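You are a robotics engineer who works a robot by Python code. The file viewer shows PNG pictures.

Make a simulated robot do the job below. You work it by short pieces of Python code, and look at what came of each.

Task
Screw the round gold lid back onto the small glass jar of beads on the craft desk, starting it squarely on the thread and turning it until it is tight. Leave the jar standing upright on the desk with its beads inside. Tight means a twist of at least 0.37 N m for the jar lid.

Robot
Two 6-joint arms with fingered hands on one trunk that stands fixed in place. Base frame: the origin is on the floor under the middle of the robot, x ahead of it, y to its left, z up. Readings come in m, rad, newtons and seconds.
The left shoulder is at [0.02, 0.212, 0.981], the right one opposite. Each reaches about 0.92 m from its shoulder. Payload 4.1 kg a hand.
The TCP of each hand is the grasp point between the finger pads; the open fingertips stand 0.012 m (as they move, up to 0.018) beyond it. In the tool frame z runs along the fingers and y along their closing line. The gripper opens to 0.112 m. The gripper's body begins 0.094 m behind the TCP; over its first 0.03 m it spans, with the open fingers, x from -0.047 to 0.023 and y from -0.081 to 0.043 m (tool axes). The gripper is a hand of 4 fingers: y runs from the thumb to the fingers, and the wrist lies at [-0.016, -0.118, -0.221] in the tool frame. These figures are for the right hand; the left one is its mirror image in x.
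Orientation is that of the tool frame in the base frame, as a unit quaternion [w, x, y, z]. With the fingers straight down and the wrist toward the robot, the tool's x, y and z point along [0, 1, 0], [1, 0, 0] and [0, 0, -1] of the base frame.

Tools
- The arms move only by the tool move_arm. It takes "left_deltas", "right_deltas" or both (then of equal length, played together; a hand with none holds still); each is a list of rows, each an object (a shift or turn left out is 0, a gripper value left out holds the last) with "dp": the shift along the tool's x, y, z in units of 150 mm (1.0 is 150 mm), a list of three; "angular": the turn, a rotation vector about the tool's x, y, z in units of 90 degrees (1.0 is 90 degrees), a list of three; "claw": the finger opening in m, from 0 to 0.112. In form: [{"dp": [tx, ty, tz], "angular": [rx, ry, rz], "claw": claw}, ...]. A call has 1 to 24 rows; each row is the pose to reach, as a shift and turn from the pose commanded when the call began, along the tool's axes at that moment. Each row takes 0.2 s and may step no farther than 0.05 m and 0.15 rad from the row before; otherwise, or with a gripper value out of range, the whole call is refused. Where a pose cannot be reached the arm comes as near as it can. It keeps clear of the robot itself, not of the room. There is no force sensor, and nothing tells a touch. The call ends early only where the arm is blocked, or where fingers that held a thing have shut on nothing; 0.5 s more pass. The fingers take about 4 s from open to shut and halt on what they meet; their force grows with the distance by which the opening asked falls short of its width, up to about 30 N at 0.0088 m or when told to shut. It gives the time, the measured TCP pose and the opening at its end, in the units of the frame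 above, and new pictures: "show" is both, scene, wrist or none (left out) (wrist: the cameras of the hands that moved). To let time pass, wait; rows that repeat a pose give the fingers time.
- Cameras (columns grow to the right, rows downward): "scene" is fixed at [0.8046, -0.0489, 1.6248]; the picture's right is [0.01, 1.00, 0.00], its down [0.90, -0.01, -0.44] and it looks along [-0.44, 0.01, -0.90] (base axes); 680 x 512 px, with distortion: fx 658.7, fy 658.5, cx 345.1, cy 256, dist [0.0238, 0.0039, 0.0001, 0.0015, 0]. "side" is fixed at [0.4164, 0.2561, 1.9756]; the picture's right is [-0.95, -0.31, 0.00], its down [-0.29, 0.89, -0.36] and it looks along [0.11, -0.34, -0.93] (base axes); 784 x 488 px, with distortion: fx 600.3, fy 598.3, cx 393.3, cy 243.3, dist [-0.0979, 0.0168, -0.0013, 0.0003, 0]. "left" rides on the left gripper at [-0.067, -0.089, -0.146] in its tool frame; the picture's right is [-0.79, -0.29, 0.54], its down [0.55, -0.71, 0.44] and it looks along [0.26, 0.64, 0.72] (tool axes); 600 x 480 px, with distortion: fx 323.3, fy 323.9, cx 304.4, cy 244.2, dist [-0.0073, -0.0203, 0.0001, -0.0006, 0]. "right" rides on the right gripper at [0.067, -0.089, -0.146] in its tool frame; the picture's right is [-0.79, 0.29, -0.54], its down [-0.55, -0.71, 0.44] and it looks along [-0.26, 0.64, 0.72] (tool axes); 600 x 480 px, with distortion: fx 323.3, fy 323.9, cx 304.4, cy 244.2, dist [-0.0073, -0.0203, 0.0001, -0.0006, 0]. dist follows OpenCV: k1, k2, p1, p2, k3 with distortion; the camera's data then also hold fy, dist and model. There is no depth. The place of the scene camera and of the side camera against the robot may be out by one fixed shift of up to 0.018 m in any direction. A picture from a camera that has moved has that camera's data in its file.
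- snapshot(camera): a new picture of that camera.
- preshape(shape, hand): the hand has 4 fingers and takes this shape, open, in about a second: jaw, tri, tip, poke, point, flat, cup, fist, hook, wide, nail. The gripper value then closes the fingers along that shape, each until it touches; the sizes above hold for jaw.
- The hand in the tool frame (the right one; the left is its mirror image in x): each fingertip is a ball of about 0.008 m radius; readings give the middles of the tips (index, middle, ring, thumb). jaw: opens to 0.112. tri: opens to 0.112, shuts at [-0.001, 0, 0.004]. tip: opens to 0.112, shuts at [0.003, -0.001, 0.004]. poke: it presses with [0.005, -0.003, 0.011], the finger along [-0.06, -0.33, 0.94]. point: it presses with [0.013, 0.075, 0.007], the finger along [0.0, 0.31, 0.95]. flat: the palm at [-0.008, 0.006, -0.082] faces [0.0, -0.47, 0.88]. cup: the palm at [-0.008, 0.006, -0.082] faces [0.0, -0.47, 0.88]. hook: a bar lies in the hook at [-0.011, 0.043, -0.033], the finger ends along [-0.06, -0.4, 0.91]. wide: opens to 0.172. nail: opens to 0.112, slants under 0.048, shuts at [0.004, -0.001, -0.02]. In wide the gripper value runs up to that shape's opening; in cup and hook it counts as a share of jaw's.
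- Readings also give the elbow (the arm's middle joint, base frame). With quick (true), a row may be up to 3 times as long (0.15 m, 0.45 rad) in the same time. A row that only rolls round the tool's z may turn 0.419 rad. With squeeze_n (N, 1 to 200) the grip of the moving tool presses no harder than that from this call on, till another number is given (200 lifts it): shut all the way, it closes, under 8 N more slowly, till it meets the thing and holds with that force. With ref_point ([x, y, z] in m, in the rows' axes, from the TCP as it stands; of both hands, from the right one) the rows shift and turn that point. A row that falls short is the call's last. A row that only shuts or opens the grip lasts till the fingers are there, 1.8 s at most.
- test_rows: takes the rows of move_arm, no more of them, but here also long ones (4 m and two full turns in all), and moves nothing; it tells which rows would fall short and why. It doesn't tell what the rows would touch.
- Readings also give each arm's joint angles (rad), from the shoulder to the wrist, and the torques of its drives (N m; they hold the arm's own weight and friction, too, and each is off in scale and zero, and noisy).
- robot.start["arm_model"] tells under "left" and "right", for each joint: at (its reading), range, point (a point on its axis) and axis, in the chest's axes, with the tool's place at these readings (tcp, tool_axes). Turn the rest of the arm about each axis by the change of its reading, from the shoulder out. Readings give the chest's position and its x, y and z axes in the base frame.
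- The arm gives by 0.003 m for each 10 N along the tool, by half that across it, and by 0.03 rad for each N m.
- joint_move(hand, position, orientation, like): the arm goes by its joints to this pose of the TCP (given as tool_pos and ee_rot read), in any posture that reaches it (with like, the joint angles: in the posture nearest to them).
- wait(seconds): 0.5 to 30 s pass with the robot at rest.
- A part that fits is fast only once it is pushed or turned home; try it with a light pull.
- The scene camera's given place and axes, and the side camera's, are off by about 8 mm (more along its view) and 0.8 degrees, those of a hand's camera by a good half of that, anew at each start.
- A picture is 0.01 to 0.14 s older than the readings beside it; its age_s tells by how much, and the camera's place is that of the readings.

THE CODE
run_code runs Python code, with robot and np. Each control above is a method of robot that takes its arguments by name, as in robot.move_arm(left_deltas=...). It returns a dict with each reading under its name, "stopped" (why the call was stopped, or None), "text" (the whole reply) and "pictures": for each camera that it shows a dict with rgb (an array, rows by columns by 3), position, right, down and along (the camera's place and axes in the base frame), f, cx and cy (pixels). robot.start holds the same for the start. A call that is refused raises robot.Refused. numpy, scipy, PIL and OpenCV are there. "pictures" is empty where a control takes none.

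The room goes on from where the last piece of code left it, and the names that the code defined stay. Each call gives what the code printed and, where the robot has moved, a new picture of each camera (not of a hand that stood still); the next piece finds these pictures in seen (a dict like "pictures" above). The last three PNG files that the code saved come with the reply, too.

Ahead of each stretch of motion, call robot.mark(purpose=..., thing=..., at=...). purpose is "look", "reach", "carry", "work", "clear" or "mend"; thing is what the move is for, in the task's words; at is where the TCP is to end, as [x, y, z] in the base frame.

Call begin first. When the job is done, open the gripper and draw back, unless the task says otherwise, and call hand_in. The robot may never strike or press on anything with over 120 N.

Request:
begin()

```text
The code runs in /workdir/runs/start0.
clock: 0.0
left_tool_pos: [0.5343, 0.2031, 1.0784]
left_ee_rot: [0.0, 0.709, 0.706, 0.0]
left_gripper_width: 0.1116
left_shape: jaw
left_fingertips: [[-0.0115, 0.0621, 0.0038], [0.0103, 0.0648, 0.0043], [0.0334, 0.0644, 0.0], [0.0, -0.0638, 0.0024]]
left_joint angles: [-0.36, 0.229, 0.0, 1.798, -0.784, 0.723, 0.742]
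left_joint torques: [-6.32, -15.62, 0.57, -6.16, -1.06, -0.95, -0.12]
left_elbow: [0.1321, 0.2942, 1.3253]
right_tool_pos: [0.5418, -0.294, 1.0711]
right_ee_rot: [0.0, 0.707, 0.707, 0.0]
right_gripper_width: 0.1117
right_shape: jaw
right_fingertips: [[0.0123, 0.0623, 0.0041], [-0.0107, 0.0633, 0.0043], [-0.0343, 0.0634, -0.001], [-0.0002, -0.0638, 0.0018]]
right_joint angles: [-0.159, 0.206, 0.0, 1.719, -0.62, 0.681, 0.422]
right_joint torques: [-4.73, -11.22, -0.24, -6.77, -1.03, -0.98, -0.08]
right_elbow: [0.1307, -0.315, 1.3215]
chest position: [-0.0007, -0.001, 0.9808]
chest axes: [[1.0, 0.0, 0.0], [0.0, 1.0, 0.0], [0.0, 0.0, 1.0]]
at 0 s; pictures: scene, right, left, side
```

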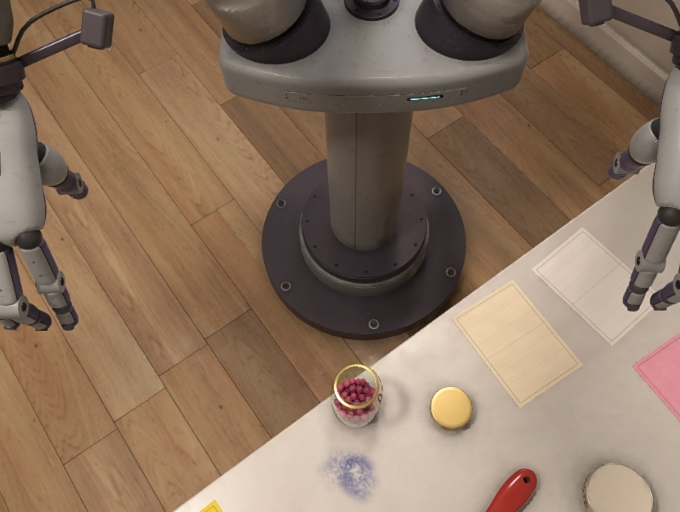

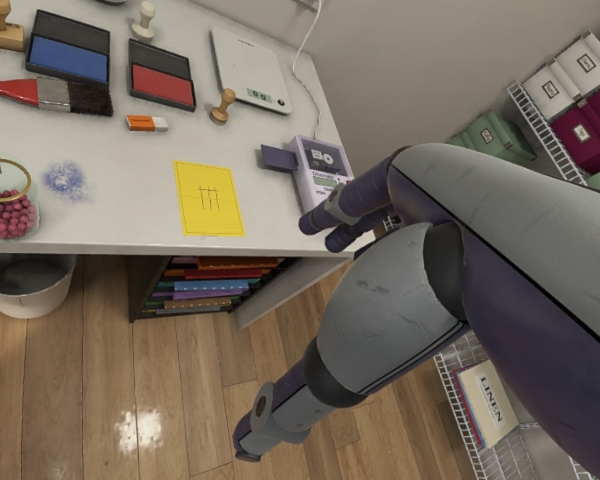

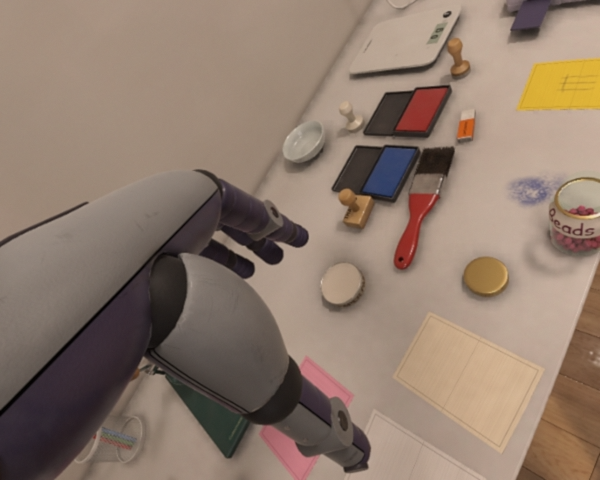

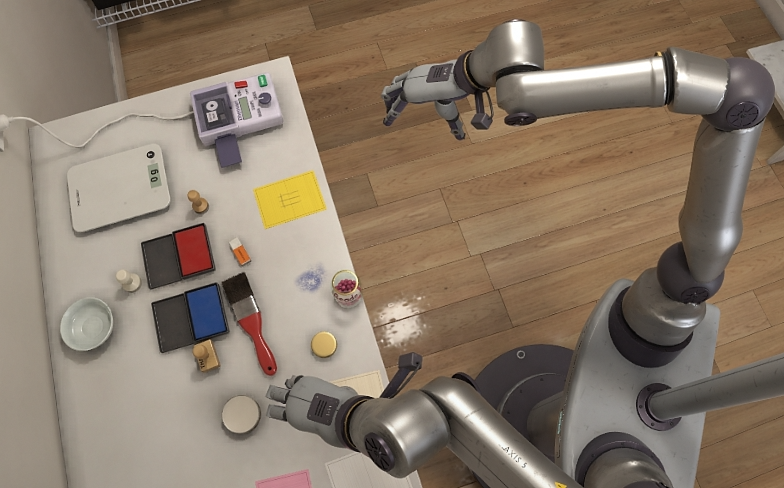

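```python
import cv2, json
from PIL import Image
S=robot.start
print(S.keys())
print(S['arm_model'])
for k,p in S['pictures'].items():
    print(k,{a:b for a,b in p.items() if a!='rgb'})
def crop(p,c,r,name,s=8):
    im=p['rgb']; x0=max(0,c[0]-r);y0=max(0,c[1]-r)
    sub=im[y0:c[1]+r,x0:c[0]+r]
    big=cv2.resize(sub,None,fx=s,fy=s,interpolation=cv2.INTER_CUBIC)
    Image.fromarray(big).save(name); print(name,x0,y0,s)
P=S['pictures']
crop(P['scene'],(400,410),80,'a.png',6)
crop(P['side'],(335,315),60,'b.png',8)
crop(P['left'],(530,235),70,'c.png',7)
```

```text
dict_keys(['stopped', 'text', 'clock', 'left_tool_pos', 'left_ee_rot', 'left_gripper_width', 'left_shape', 'left_fingertips', 'left_joint angles', 'left_joint torques', 'left_elbow', 'right_tool_pos', 'right_ee_rot', 'right_gripper_width', 'right_shape', 'right_fingertips', 'right_joint angles', 'right_joint torques', 'right_elbow', 'chest position', 'chest axes', 'pictures', 'arm_model'])
{'left': {'at': [-0.35989, 0.22881, 0.0, 1.79751, -0.78365, 0.72344, 0.74107], 'range': [[-2.25147, 2.25147], [-1.46608, 2.05949], [0.0, 0.0], [0.03491, 2.56563], [-2.86234, 2.86234], [-2.00713, 2.00713], [-3.00197, 3.00197]], 'point': [[0.02, 0.1566, -0.1514], [0.02, 0.2119, 0.0], [0.0437, 0.2408, 0.1052], [0.1321, 0.2938, 0.3473], [0.2226, 0.2594, 0.3525], [0.4169, 0.22, 0.3196], [0.459, 0.22, 0.2637]], 'axis': [[0.0, 0.3429, 0.9394], [0.3522, 0.8792, -0.3209], [0.0, 0.0, 0.0], [0.3522, 0.8792, -0.3209], [-0.8405, 0.4479, 0.3048], [0.5401, 0.7374, 0.4056], [-0.6015, 0.0011, 0.7989]], 'slides': [False, False, False, False, False, False, False], 'tcp': [0.535, 0.2033, 0.0982], 'tool_axes': [[0.0011, 1.0, -0.0006], [1.0, -0.0011, -0.0004], [-0.0004, -0.0006, -1.0]]}, 'right': {'at': [-0.15952, 0.20665, 0.0, 1.71863, -0.61959, 0.68138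, 0.42272], 'range': [[-2.25147, 2.25147], [-1.46608, 2.05949], [0.0, 0.0], [0.03491, 2.56563], [-2.86234, 2.86234], [-2.00713, 2.00713], [-3.00197, 3.00197]], 'point': [[0.02, -0.1566, -0.1514], [0.02, -0.2119, 0.0], [0.0426, -0.246, 0.1039], [0.1305, -0.3176, 0.3413], [0.2261, -0.3041, 0.3493], [0.4235, -0.3118, 0.3123], [0.4656, -0.3117, 0.2564]], 'axis': [[0.0, 0.3429, -0.9394], [-0.1588, 0.9275, 0.3386], [0.0, 0.0, 0.0], [-0.1588, 0.9275, 0.3386], [0.926, 0.2589, -0.2749], [-0.3282, 0.9118, -0.247], [0.6017, 0.0002, -0.7988]], 'slides': [False, False, False, False, False, False, False], 'tcp': [0.5416, -0.2952, 0.0909], 'tool_axes': [[-0.0005, 1.0, -0.0001], [1.0, 0.0005, -0.0002], [-0.0002, -0.0001, -1.0]]}}
scene {'position': array([ 0.8046, -0.0489,  1.6248]), 'right': array([0.0119, 0.9999, 0.    ]), 'down': array([ 0.8973, -0.0107, -0.4413]), 'along': array([-0.4413,  0.0053, -0.8974]), 'f': 658.7, 'cx': 345.1, 'cy': 256.0, 'fy': 658.5, 'dist': array([0.0238, 0.0039, 0.0001, 0.0015, 0.    ]), 'model': 'radial', 'age_s': 0.104}
right {'position': array([ 0.4523, -0.2276,  1.218 ]), 'right': array([ 0.2875, -0.792 ,  0.5386]), 'down': array([-0.7095, -0.5539, -0.4357]), 'along': array([ 0.6434, -0.2569, -0.7212]), 'f': 323.3, 'cx': 304.4, 'cy': 244.2, 'fy': 323.9, 'dist': array([-0.0073, -0.0203,  0.0001, -0.0006,  0.    ]), 'model': 'radial', 'age_s': 0.107}
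left {'position': array([0.4456, 0.1366, 1.2253]), 'right': array([-0.2876, -0.7931, -0.5369]), 'down': array([-0.7111,  0.5524, -0.435 ]), 'along': array([ 0.6417,  0.2566, -0.7228]), 'f': 323.3, 'cx': 304.4, 'cy': 244.2, 'fy': 323.9, 'dist': array([-0.0073, -0.0203,  0.0001, -0.0006,  0.    ]), 'model': 'radial', 'age_s': 0.119}
side {'position': array([0.4164, 0.2561, 1.9756]), 'right': array([-0.9499, -0.3125,  0.    ]), 'down': array([-0.292 ,  0.8874, -0.3567]), 'along': array([ 0.1115, -0.3388, -0.9342]), 'f': 600.3, 'cx': 393.3, 'cy': 243.3, 'fy': 598.3, 'dist': array([-0.0979,  0.0168, -0.0013,  0.0003,  0.    ]), 'model': 'radial', 'age_s': 0.106}
a.png 320 330 6
b.png 275 255 8
c.png 460 165 7
at 0 s; pictures: a.png, b.png, c.png
```

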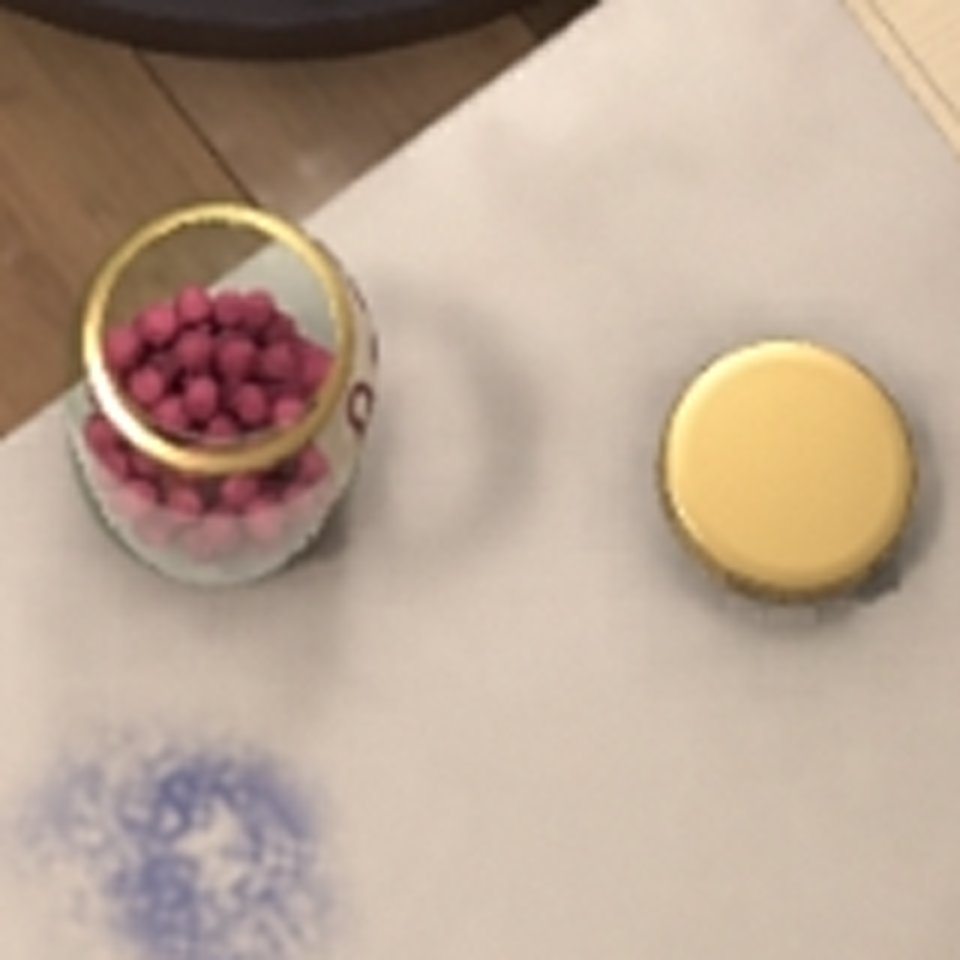

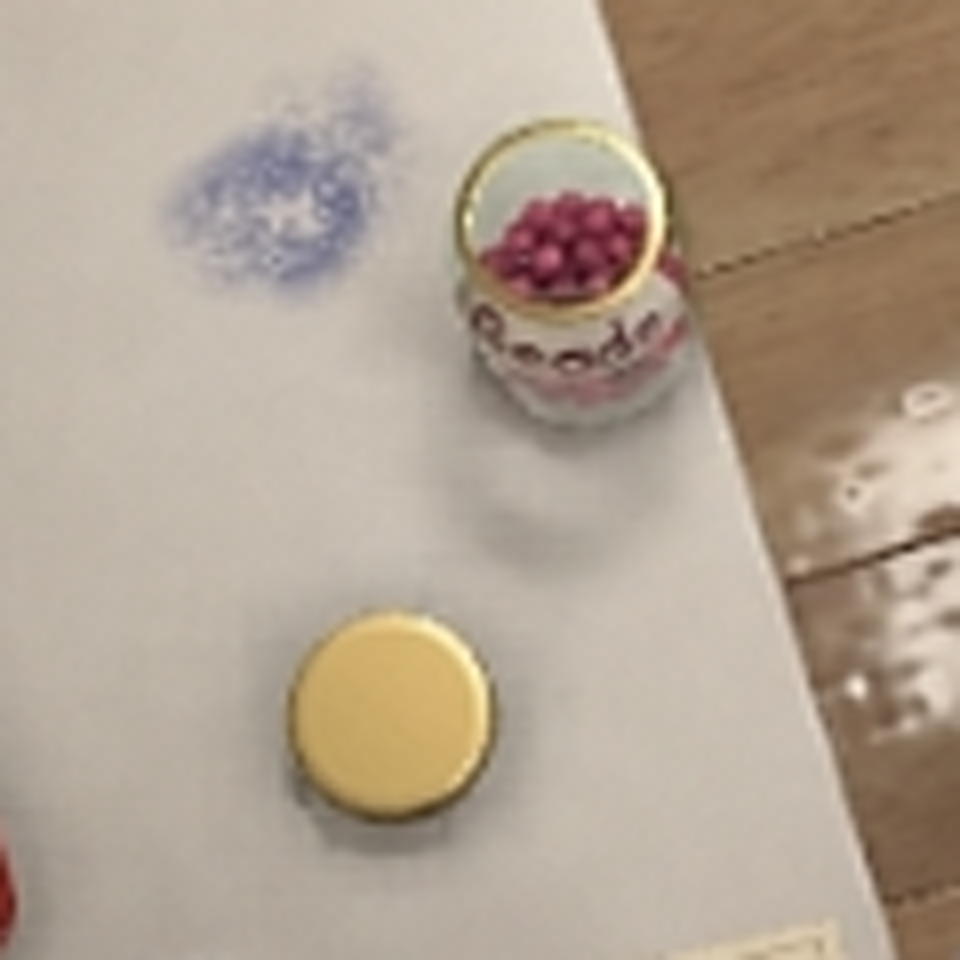

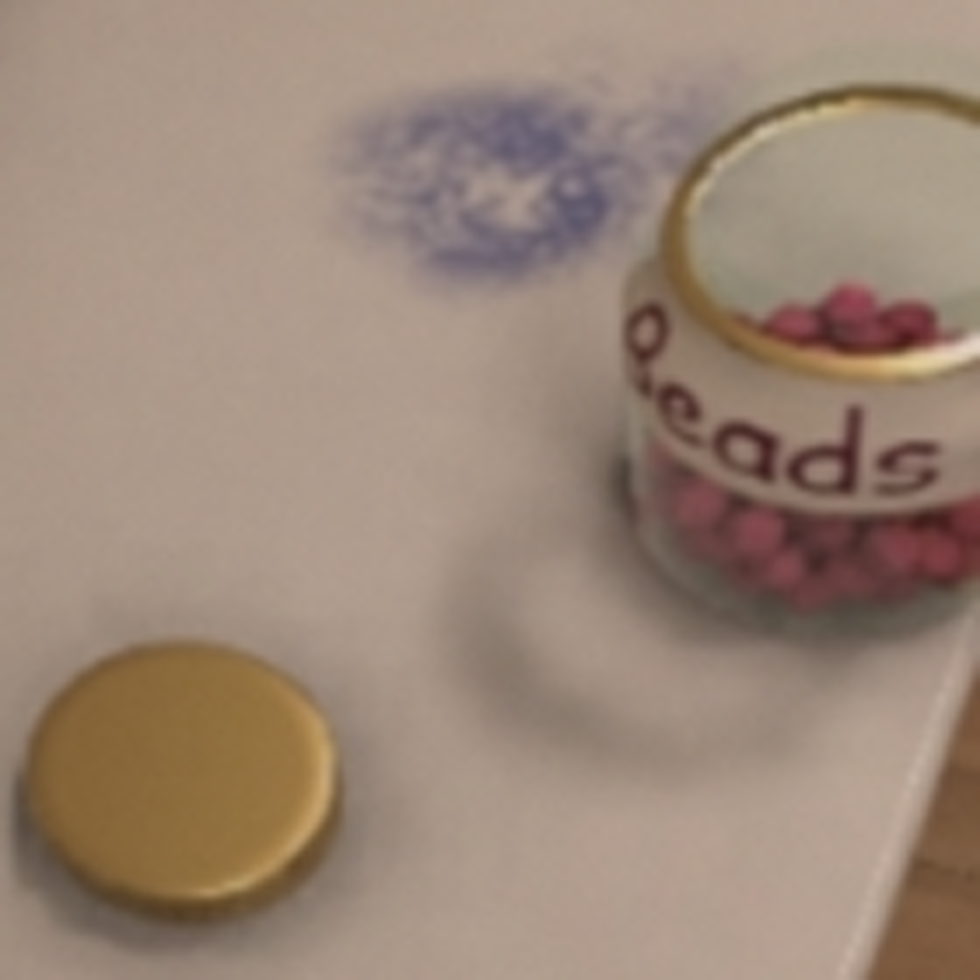

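```python
from scipy.spatial.transform import Rotation as Rot
from scipy.optimize import least_squares
def K(p): return np.array([[p['f'],0,p['cx']],[0,p.get('fy',p['f']),p['cy']],[0,0,1.]])
def Rc(p):
    M=np.array([p['right'],p['down'],p['along']]); u,s,vt=np.linalg.svd(M); return u@vt
def proj(p,X):
    X=np.atleast_2d(X).astype(float); Y=(X-p['position'])@Rc(p).T
    uv,_=cv2.projectPoints(Y,np.zeros(3),np.zeros(3),K(p),np.array(p['dist'],float)); return uv[:,0]
def ray(p,uv):
    n=cv2.undistortPoints(np.array(uv,float).reshape(-1,1,2),K(p),np.array(p['dist'],float))[:,0]
    d=np.c_[n,np.ones(len(n))]@Rc(p); return d/np.linalg.norm(d,axis=1)[:,None]
def onz(p,uv,z):
    d=ray(p,uv); return p['position']+d*((z-p['position'][2])/d[:,2])[:,None]
def tri(obs):
    A=np.zeros((3,3));b=np.zeros(3)
    for p,uv in obs:
        d=ray(p,uv)[0];M=np.eye(3)-np.outer(d,d);A+=M;b+=M@p['position']
    X=np.linalg.solve(A,b); return X,[np.round(proj(p,X)[0]-uv,1) for p,uv in obs]
def un(x,y,x0,y0,s): return np.array([x0+(x+.5)/s-.5,y0+(y+.5)/s-.5])
print(tri([(P['scene'],un(787,464,320,330,6)),(P['side'],un(392,713,275,255,8)),(P['left'],un(182,772,460,165,7))]))
print(tri([(P['scene'],un(220,338,320,330,6)),(P['side'],un(563,220,275,255,8)),(P['left'],un(878,232,460,165,7))]))
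def rect(p,x0,y0,x1,y1,name,s=3):
    Image.fromarray(cv2.resize(p['rgb'][y0:y1,x0:x1],None,fx=s,fy=s,interpolation=cv2.INTER_CUBIC)).save(name); print(name,x0,y0,s)
rect(P['right'],0,0,360,270,'a.png',4)
rect(P['left'],300,0,600,480,'b.png',3)
rect(P['side'],120,150,440,488,'c.png',4)
```

```text
(array([0.6134329 , 0.08117885, 0.80744779]), [array([-2.5,  0.5]), array([2.2, 3.1]), array([-2.3, -4.7])])
(array([ 0.60492403, -0.03451463,  0.86851712]), [array([-0.8,  2.8]), array([2.5, 3.7]), array([ 1. , -6.2])])
a.png 0 0 4
b.png 300 0 3
c.png 120 150 4
at 0 s; pictures: a.png, b.png, c.png
```

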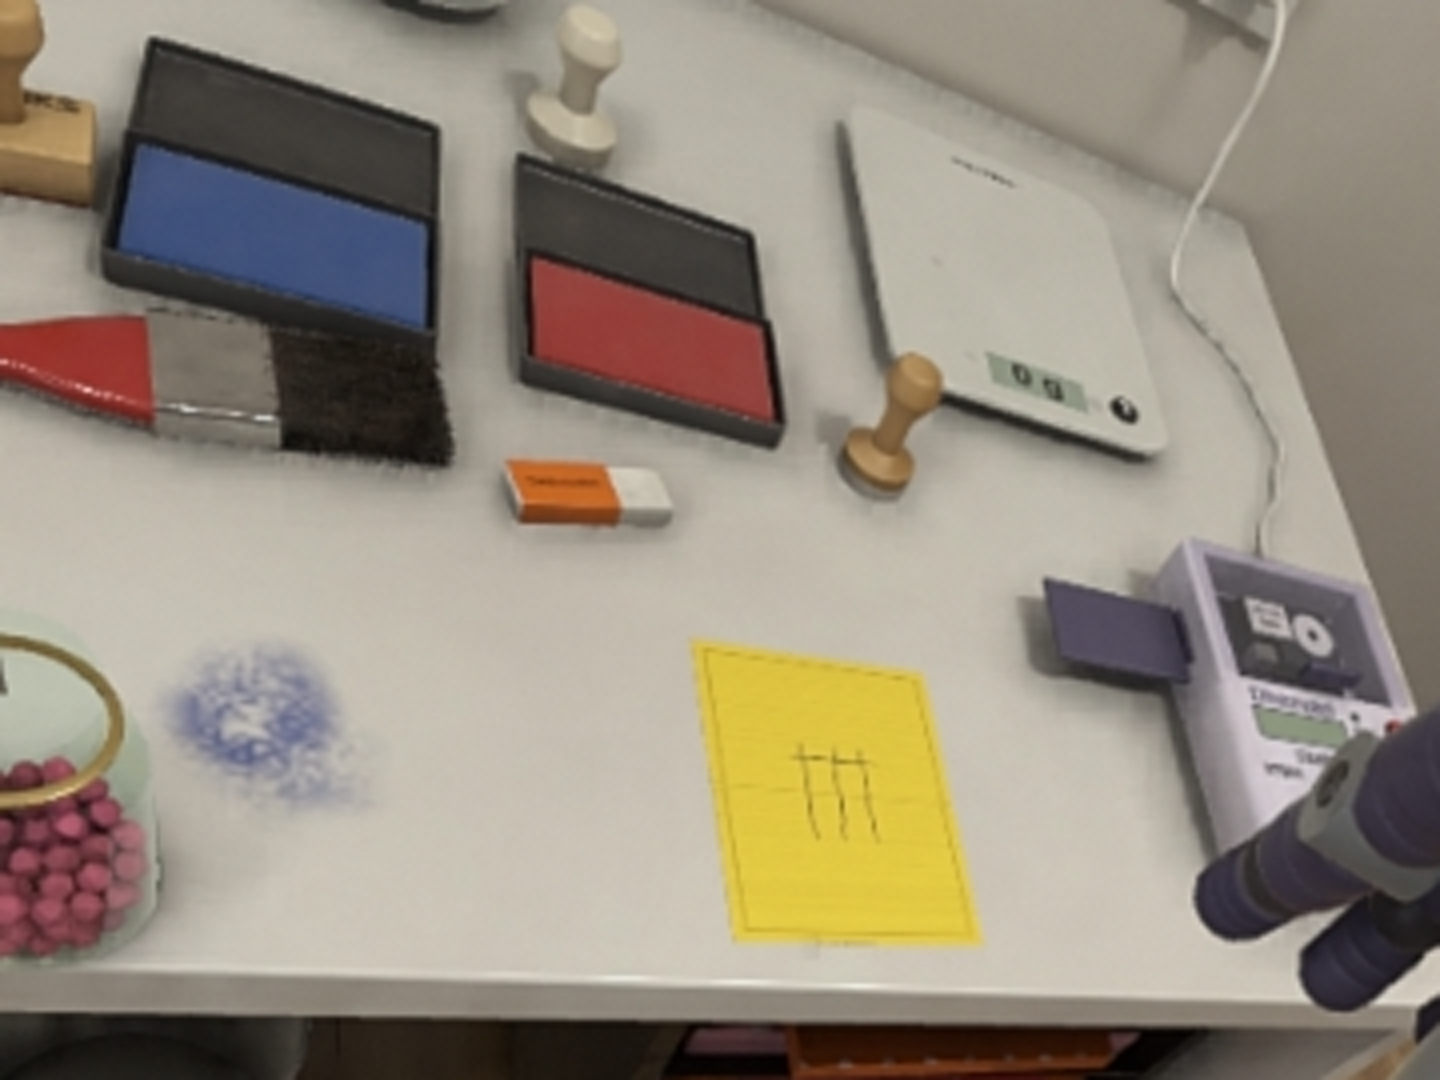

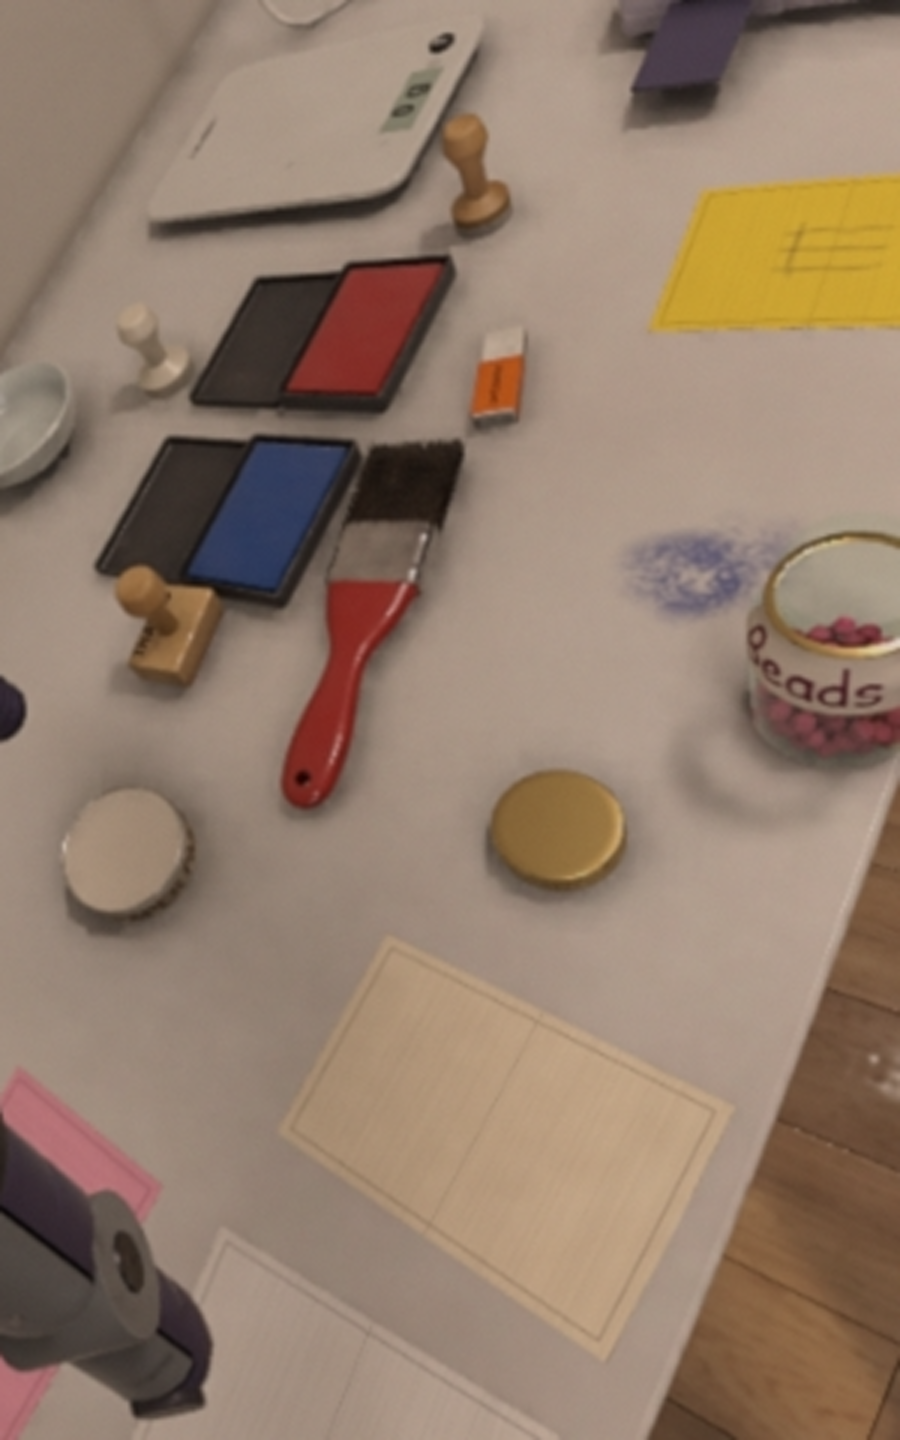

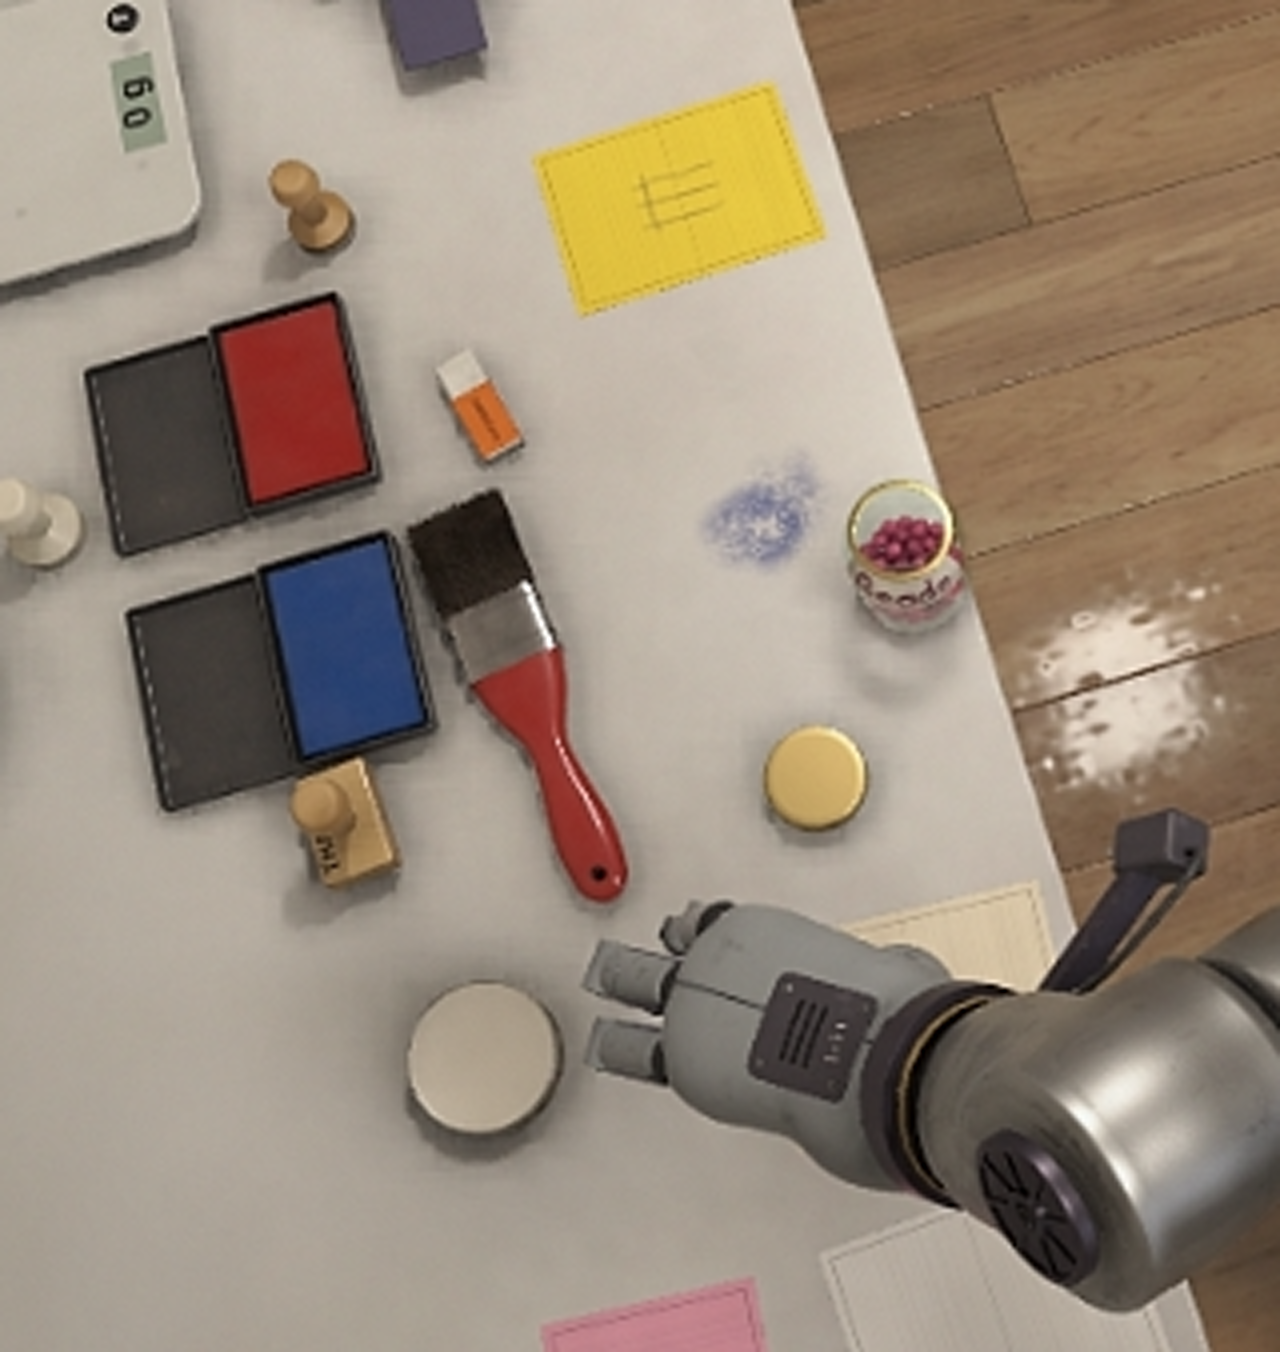

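```python
def quatR(q): return Rot.from_quat([q[1],q[2],q[3],q[0]]).as_matrix()
def tips(r,h): return np.array(r[h+'_tool_pos'])+np.array(r[h+'_fingertips'])@quatR(r[h+'_ee_rot']).T
def rectm(p,x0,y0,x1,y1,s=3,pts=None,rad=0.008):
    im=cv2.resize(np.ascontiguousarray(p['rgb'][y0:y1,x0:x1]),None,fx=s,fy=s,interpolation=cv2.INTER_CUBIC)
    if pts is not None:
        for X in pts:
            u=proj(p,X)[0]; d=(X-p['position'])@p['along']
            c=((u[0]-x0+.5)*s-.5,(u[1]-y0+.5)*s-.5)
            cv2.circle(im,(int(round(c[0])),int(round(c[1]))),int(rad*p['f']/d*s),(0,255,0),1)
    return im
TL=tips(S,'left');TR=tips(S,'right')
print(S['left_tool_pos'],S['left_ee_rot'])
Image.fromarray(rectm(P['scene'],320,130,680,512,3,TL)).save('a.png')
a=rectm(P['scene'],0,160,110,340,5,TR); b=rectm(P['side'],370,40,480,220,5,TR); c=rectm(P['scene'],160,332,270,512,5)
Image.fromarray(np.hstack([a,b,c])).save('b.png')
a=rectm(P['left'],200,180,400,480,3,TL); b=rectm(P['right'],200,180,400,480,3,TR)
Image.fromarray(np.hstack([a,b])).save('c.png')
```

```text
[0.5343, 0.2031, 1.0784] [0.0, 0.709, 0.706, 0.0]
at 0 s; pictures: a.png, b.png, c.png
```

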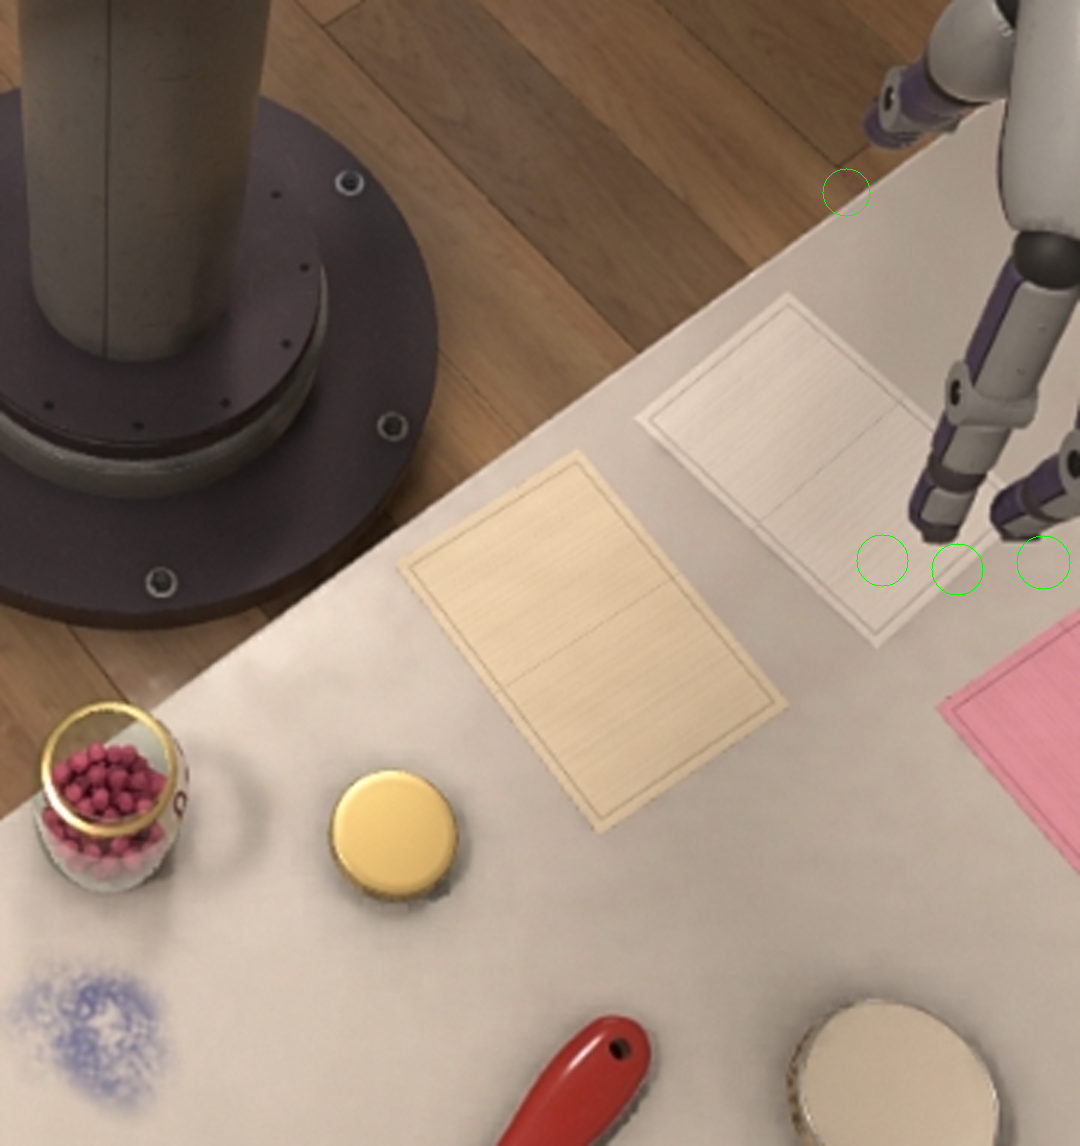

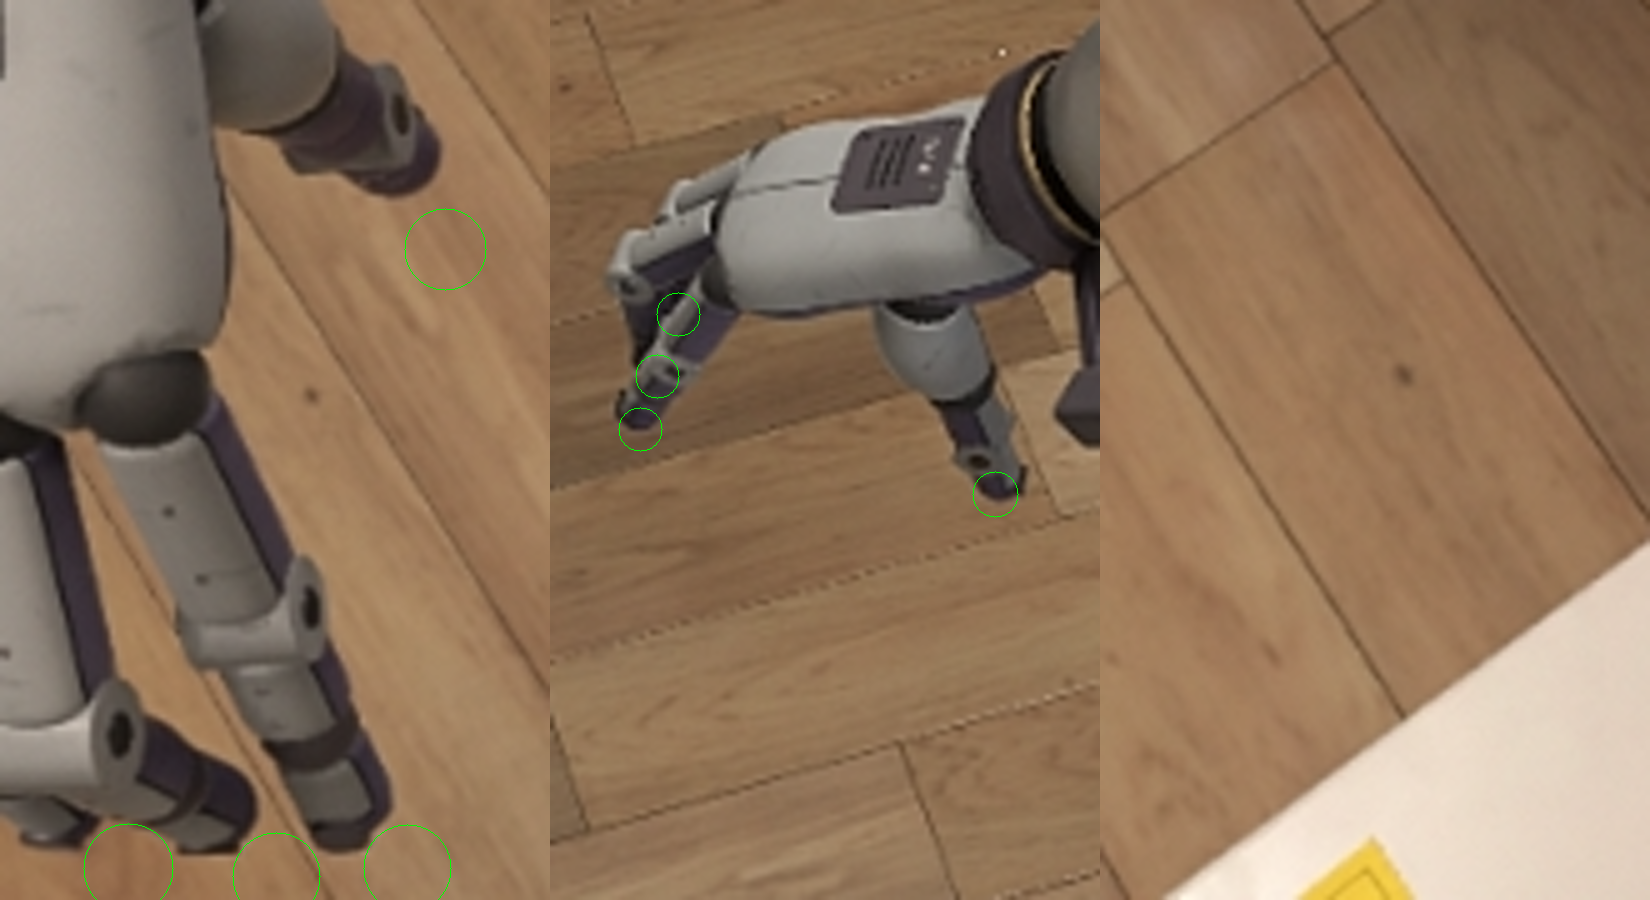

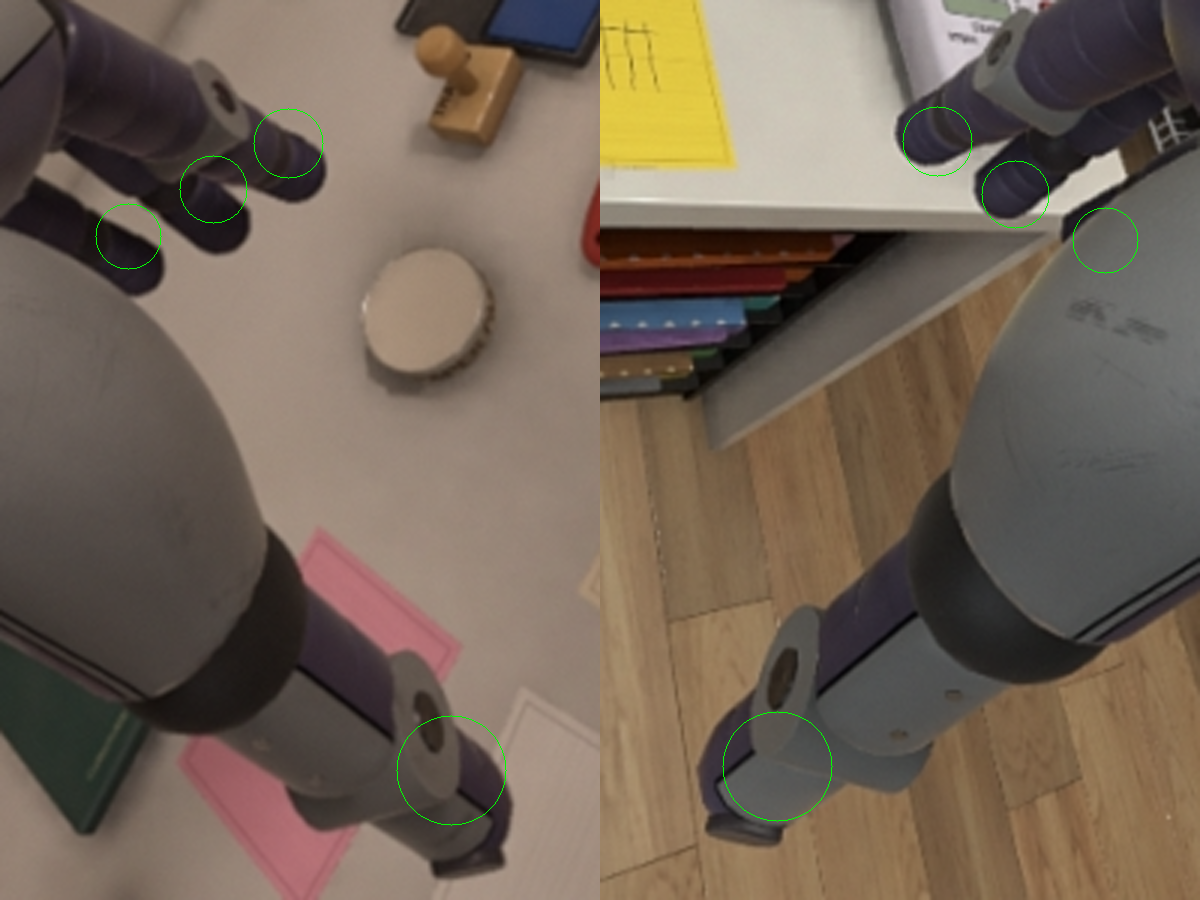

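```python
def U(d,x0,y0,s): return {k:un(v[0],v[1],x0,y0,s) for k,v in d.items()}
obs={}
obs['right']=U(dict(Y1=(692,640),Y2=(925,672),Y3=(983,944),Y4=(735,941),st=(247,720),R1=(533,258),R2=(763,324),R3=(773,420),R4=(533,355),L1=(138,146),L2=(428,225),L3=(425,326),L4=(118,246),sb=(1124,409)),0,0,4)
obs['left']=U(dict(Y1=(650,329),Y2=(703,190),st=(696,579),R1=(287,391),R2=(349,267),R3=(442,262),R4=(376,393),L1=(189,581),L2=(256,441),L3=(346,446),L4=(274,591),sb=(441,42),bh=(302,778),B1=(389,936),B2=(735,1108),B3=(605,1359),B4=(280,1131),P1=(19,1066),P2=(163,1187),W1=(222,1228),sl=(125,852)),300,0,3)
obs['side']=U(dict(Y1=(582,317),Y2=(533,158),Y3=(774,82),Y4=(826,238),st=(765,526),R1=(253,504),R2=(219,333),R3=(333,302),R4=(369,470),L1=(305,757),L2=(269,574),L3=(386,542),L4=(424,722),sb=(122,19),bh=(598,874),B2=(1036,881),P1=(542,1326),P2=(757,1277),W1=(821,1251),sl=(484,1056)),120,150,4)
obs['scene']=U(dict(B1=(600,833),B2=(396,567),B3=(579,449),B4=(790,705),W1=(877,647),P2=(937,709),bh=(620,1048)),320,130,3)
obs['scene']['st']=un(205,853,320,330,6); obs['scene']['Y4']=un(273,836,160,332,5)
obs['scene']['lid']=un(787,464,320,330,6);obs['side']['lid']=un(392,713,275,255,8);obs['left']['lid']=un(182,772,460,165,7)
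obs['scene']['jar']=un(220,338,320,330,6);obs['side']['jar']=un(563,220,275,255,8)
tipobs=[('scene',TL[3],un(890,124,320,130,3)),('scene',TL[0],un(936,513,320,130,3)),('scene',TL[1],un(1018,512,320,130,3)),
('scene',TR[3],un(400,157,0,160,5)),('scene',TR[0],un(348,800,0,160,5)),('scene',TR[1],un(213,805,0,160,5)),
('side',TR[3],un(447,478,370,40,5)),('side',TR[0],un(90,408,370,40,5)),
('left',TL[0],un(293,170,200,180,3)),('left',TL[1],un(217,221,200,180,3)),('left',TL[2],un(132,263,200,180,3)),('left',TL[3],un(458,808,200,180,3)),
('right',TR[0],un(329,132,200,180,3)),('right',TR[1],un(407,186,200,180,3)),('right',TR[3],un(153,768,200,180,3))]
cams=['scene','side','left','right']
def corr(p,c):
    R=Rc(p); q=dict(p); R2=Rot.from_rotvec(c[:3]).as_matrix()@R
    q['right'],q['down'],q['along']=R2; q['position']=p['position']+R.T@c[3:]; return q
names=sorted({k for c in obs for k in obs[c]})
X0={n:tri([(P[c],obs[c][n]) for c in cams if n in obs[c]])[0] for n in names}
flat=[n for n in names if n[0] in 'YBPW' or n=='st']
def res(v):
    C={c:v[6*i:6*i+6] for i,c in enumerate(cams)}; Q={c:corr(P[c],C[c]) for c in cams}
    X=dict(zip(names,v[25:].reshape(-1,3))); zt=v[24]; r=[]
    for c in cams:
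        ns=list(obs[c]); r+=list(((proj(Q[c],np.array([X[n] for n in ns]))-np.array([obs[c][n] for n in ns]))/0.4).ravel())
        h=c in('left','right')
        r+=list(C[c][:3]/(0.008 if h else 0.014))+list(C[c][3:]/(0.004 if h else 0.012))
    for c,T,uv in tipobs:
        d=(T-P[c]['position'])@P[c]['along']; s=np.hypot(0.001*P[c]['f']/d,0.6)
        r+=list((proj(Q[c],T)[0]-uv)/s)
    r+=[(X[n][2]-zt)/0.0003 for n in flat]
    for g in 'RL':
        z=np.array([X[g+str(i)][2] for i in (1,2,3,4)]); r+=list((z-z.mean())/0.0004)
    return np.array(r)
v0=np.r_[np.zeros(24),0.8,np.array([X0[n] for n in names]).ravel()]
o=least_squares(res,v0,loss='soft_l1',x_scale=0.01); v=o.x
cov=np.linalg.inv(o.jac.T@o.jac); sd=np.sqrt(np.diag(cov))
np.set_printoptions(precision=4,suppress=True,linewidth=160)
C={c:v[6*i:6*i+6] for i,c in enumerate(cams)}; print(C); print('zt',v[24],sd[24],o.cost,len(o.fun))
LM=dict(zip(names,v[25:].reshape(-1,3)))
for n,s in zip(names,sd[25:].reshape(-1,3)): print(n,LM[n],s)
Q={c:corr(P[c],C[c]) for c in cams}
for c,T,uv in tipobs: print(c,proj(Q[c],T)[0]-uv)
```

```text
{'scene': array([ 0.0068,  0.0117, -0.0045,  0.0054,  0.0124,  0.031 ]), 'side': array([-0.0021, -0.0045, -0.0001, -0.005 ,  0.0067,  0.0077]), 'left': array([-0.0001,  0.0011,  0.0034, -0.0009, -0.0067, -0.0018]), 'right': array([ 0.0036,  0.0004, -0.0019,  0.0025,  0.0013,  0.003 ])}
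zt 0.7787778001512675 0.002656426178856051 42.201439679619895 212
B1 [0.6188 0.1619 0.7788] [0.0015 0.0012 0.0027]
B2 [0.5012 0.0888 0.7787] [0.0013 0.0011 0.0027]
B3 [0.4484 0.1748 0.7788] [0.0014 0.0013 0.0027]
B4 [0.5662 0.2474 0.7788] [0.0015 0.0016 0.0027]
L1 [0.8663 0.1481 0.7894] [0.0026 0.0013 0.0031]
L2 [0.9256 0.0677 0.7897] [0.0028 0.0012 0.0031]
L3 [0.876  0.0324 0.7898] [0.0026 0.001  0.0031]
L4 [0.8178 0.1131 0.7898] [0.0023 0.0011 0.0031]
P1 [0.6542 0.3614 0.7788] [0.0019 0.0021 0.0027]
P2 [0.5679 0.3085 0.7787] [0.0016 0.0018 0.0027]
R1 [0.9478 0.0345 0.7905] [0.0029 0.0012 0.0031]
R2 [ 1.0076 -0.0456  0.7909] [0.0031 0.0012 0.0031]
R3 [ 0.9562 -0.0812  0.7909] [0.0029 0.0012 0.0031]
R4 [ 0.898  -0.0004  0.7908] [0.0026 0.001  0.0031]
W1 [0.5415 0.2887 0.7789] [0.0015 0.0018 0.0027]
Y1 [ 0.8293 -0.1203  0.7788] [0.0022 0.001  0.0027]
Y2 [ 0.8916 -0.1996  0.7788] [0.0025 0.0014 0.0027]
Y3 [ 0.7821 -0.2848  0.7788] [0.0021 0.0015 0.0027]
Y4 [ 0.7201 -0.2049  0.7788] [0.0016 0.001  0.0027]
bh [0.704  0.1557 0.7929] [0.0016 0.0011 0.0026]
jar [ 0.6114 -0.0381  0.8617] [0.0011 0.0007 0.0028]
lid [0.6201 0.0763 0.7909] [0.0014 0.0009 0.0026]
sb [ 1.1421 -0.2004  0.7959] [0.0042 0.0019 0.0037]
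sl [0.7241 0.2555 0.7908] [0.0023 0.0016 0.0037]
st [ 0.6921 -0.0403  0.7787] [0.0016 0.0009 0.0026]
scene [ 1.4589 -0.0601]
scene [-0.2399 -1.3999]
scene [-0.5642  1.9344]
scene [-1.3842 -0.4466]
scene [ 0.1131 -0.3592]
scene [-0.2761  0.2836]
side [ 0.2117 -0.1248]
side [0.0534 0.8345]
left [0.2336 1.0647]
left [ 0.6372 -1.2828]
left [0.6478 0.039 ]
left [-1.2272  0.1045]
right [-0.9475 -0.3252]
right [-0.5064 -0.2764]
right [ 1.8042 -0.9498]
at 0 s; pictures: none, as the robot has not moved
```

```python
def circ(c,r,n=90):
    t=np.linspace(0,2*np.pi,n); return np.array(c)+r*np.c_[np.cos(t),np.sin(t),0*t]
def over(p,x0,y0,x1,y1,s,curves,gain=1.0):
    im=cv2.resize(np.ascontiguousarray(np.clip(p['rgb'][y0:y1,x0:x1].astype(np.float32)*gain,0,255).astype(np.uint8)),None,fx=s,fy=s,interpolation=cv2.INTER_CUBIC)
    cols=[(0,255,0),(0,120,255),(255,0,0),(0,255,255),(255,0,255),(255,255,255)]
    for i,cv in enumerate(curves):
        u=(proj(p,cv)-[x0,y0]+.5)*s-.5
        for a in u: cv2.circle(im,(int(round(a[0])),int(round(a[1]))),1,cols[i%6],-1)
    return im
def avg(cam,n=6):
    ps=[robot.snapshot(camera=cam)['pictures'][cam] for _ in range(n)]
    p=dict(ps[-1]); p['rgb']=np.clip(np.mean([q['rgb'].astype(float) for q in ps],0)+.5,0,255).astype(np.uint8); return p
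zt=v[24]; J=LM['jar']; Ld=LM['lid']
cs=[circ(J,0.0265),circ([J[0],J[1],zt+0.004],0.031),circ([J[0],J[1],zt+0.06],0.031),circ(Ld-[0,0,0.002],0.0272),circ([Ld[0],Ld[1],zt],0.0272)]
Image.fromarray(over(Q['scene'],325,355,485,445,9,cs)).save('a.png')
Image.fromarray(over(Q['left'],455,165,600,305,8,cs)).save('b.png')
Image.fromarray(np.hstack([over(Q['right'],0,140,60,250,9,cs),over(Q['side'],300,255,370,365,9,cs)])).save('c.png')
```

```text
at 0 s; pictures: a.png, b.png, c.png
```

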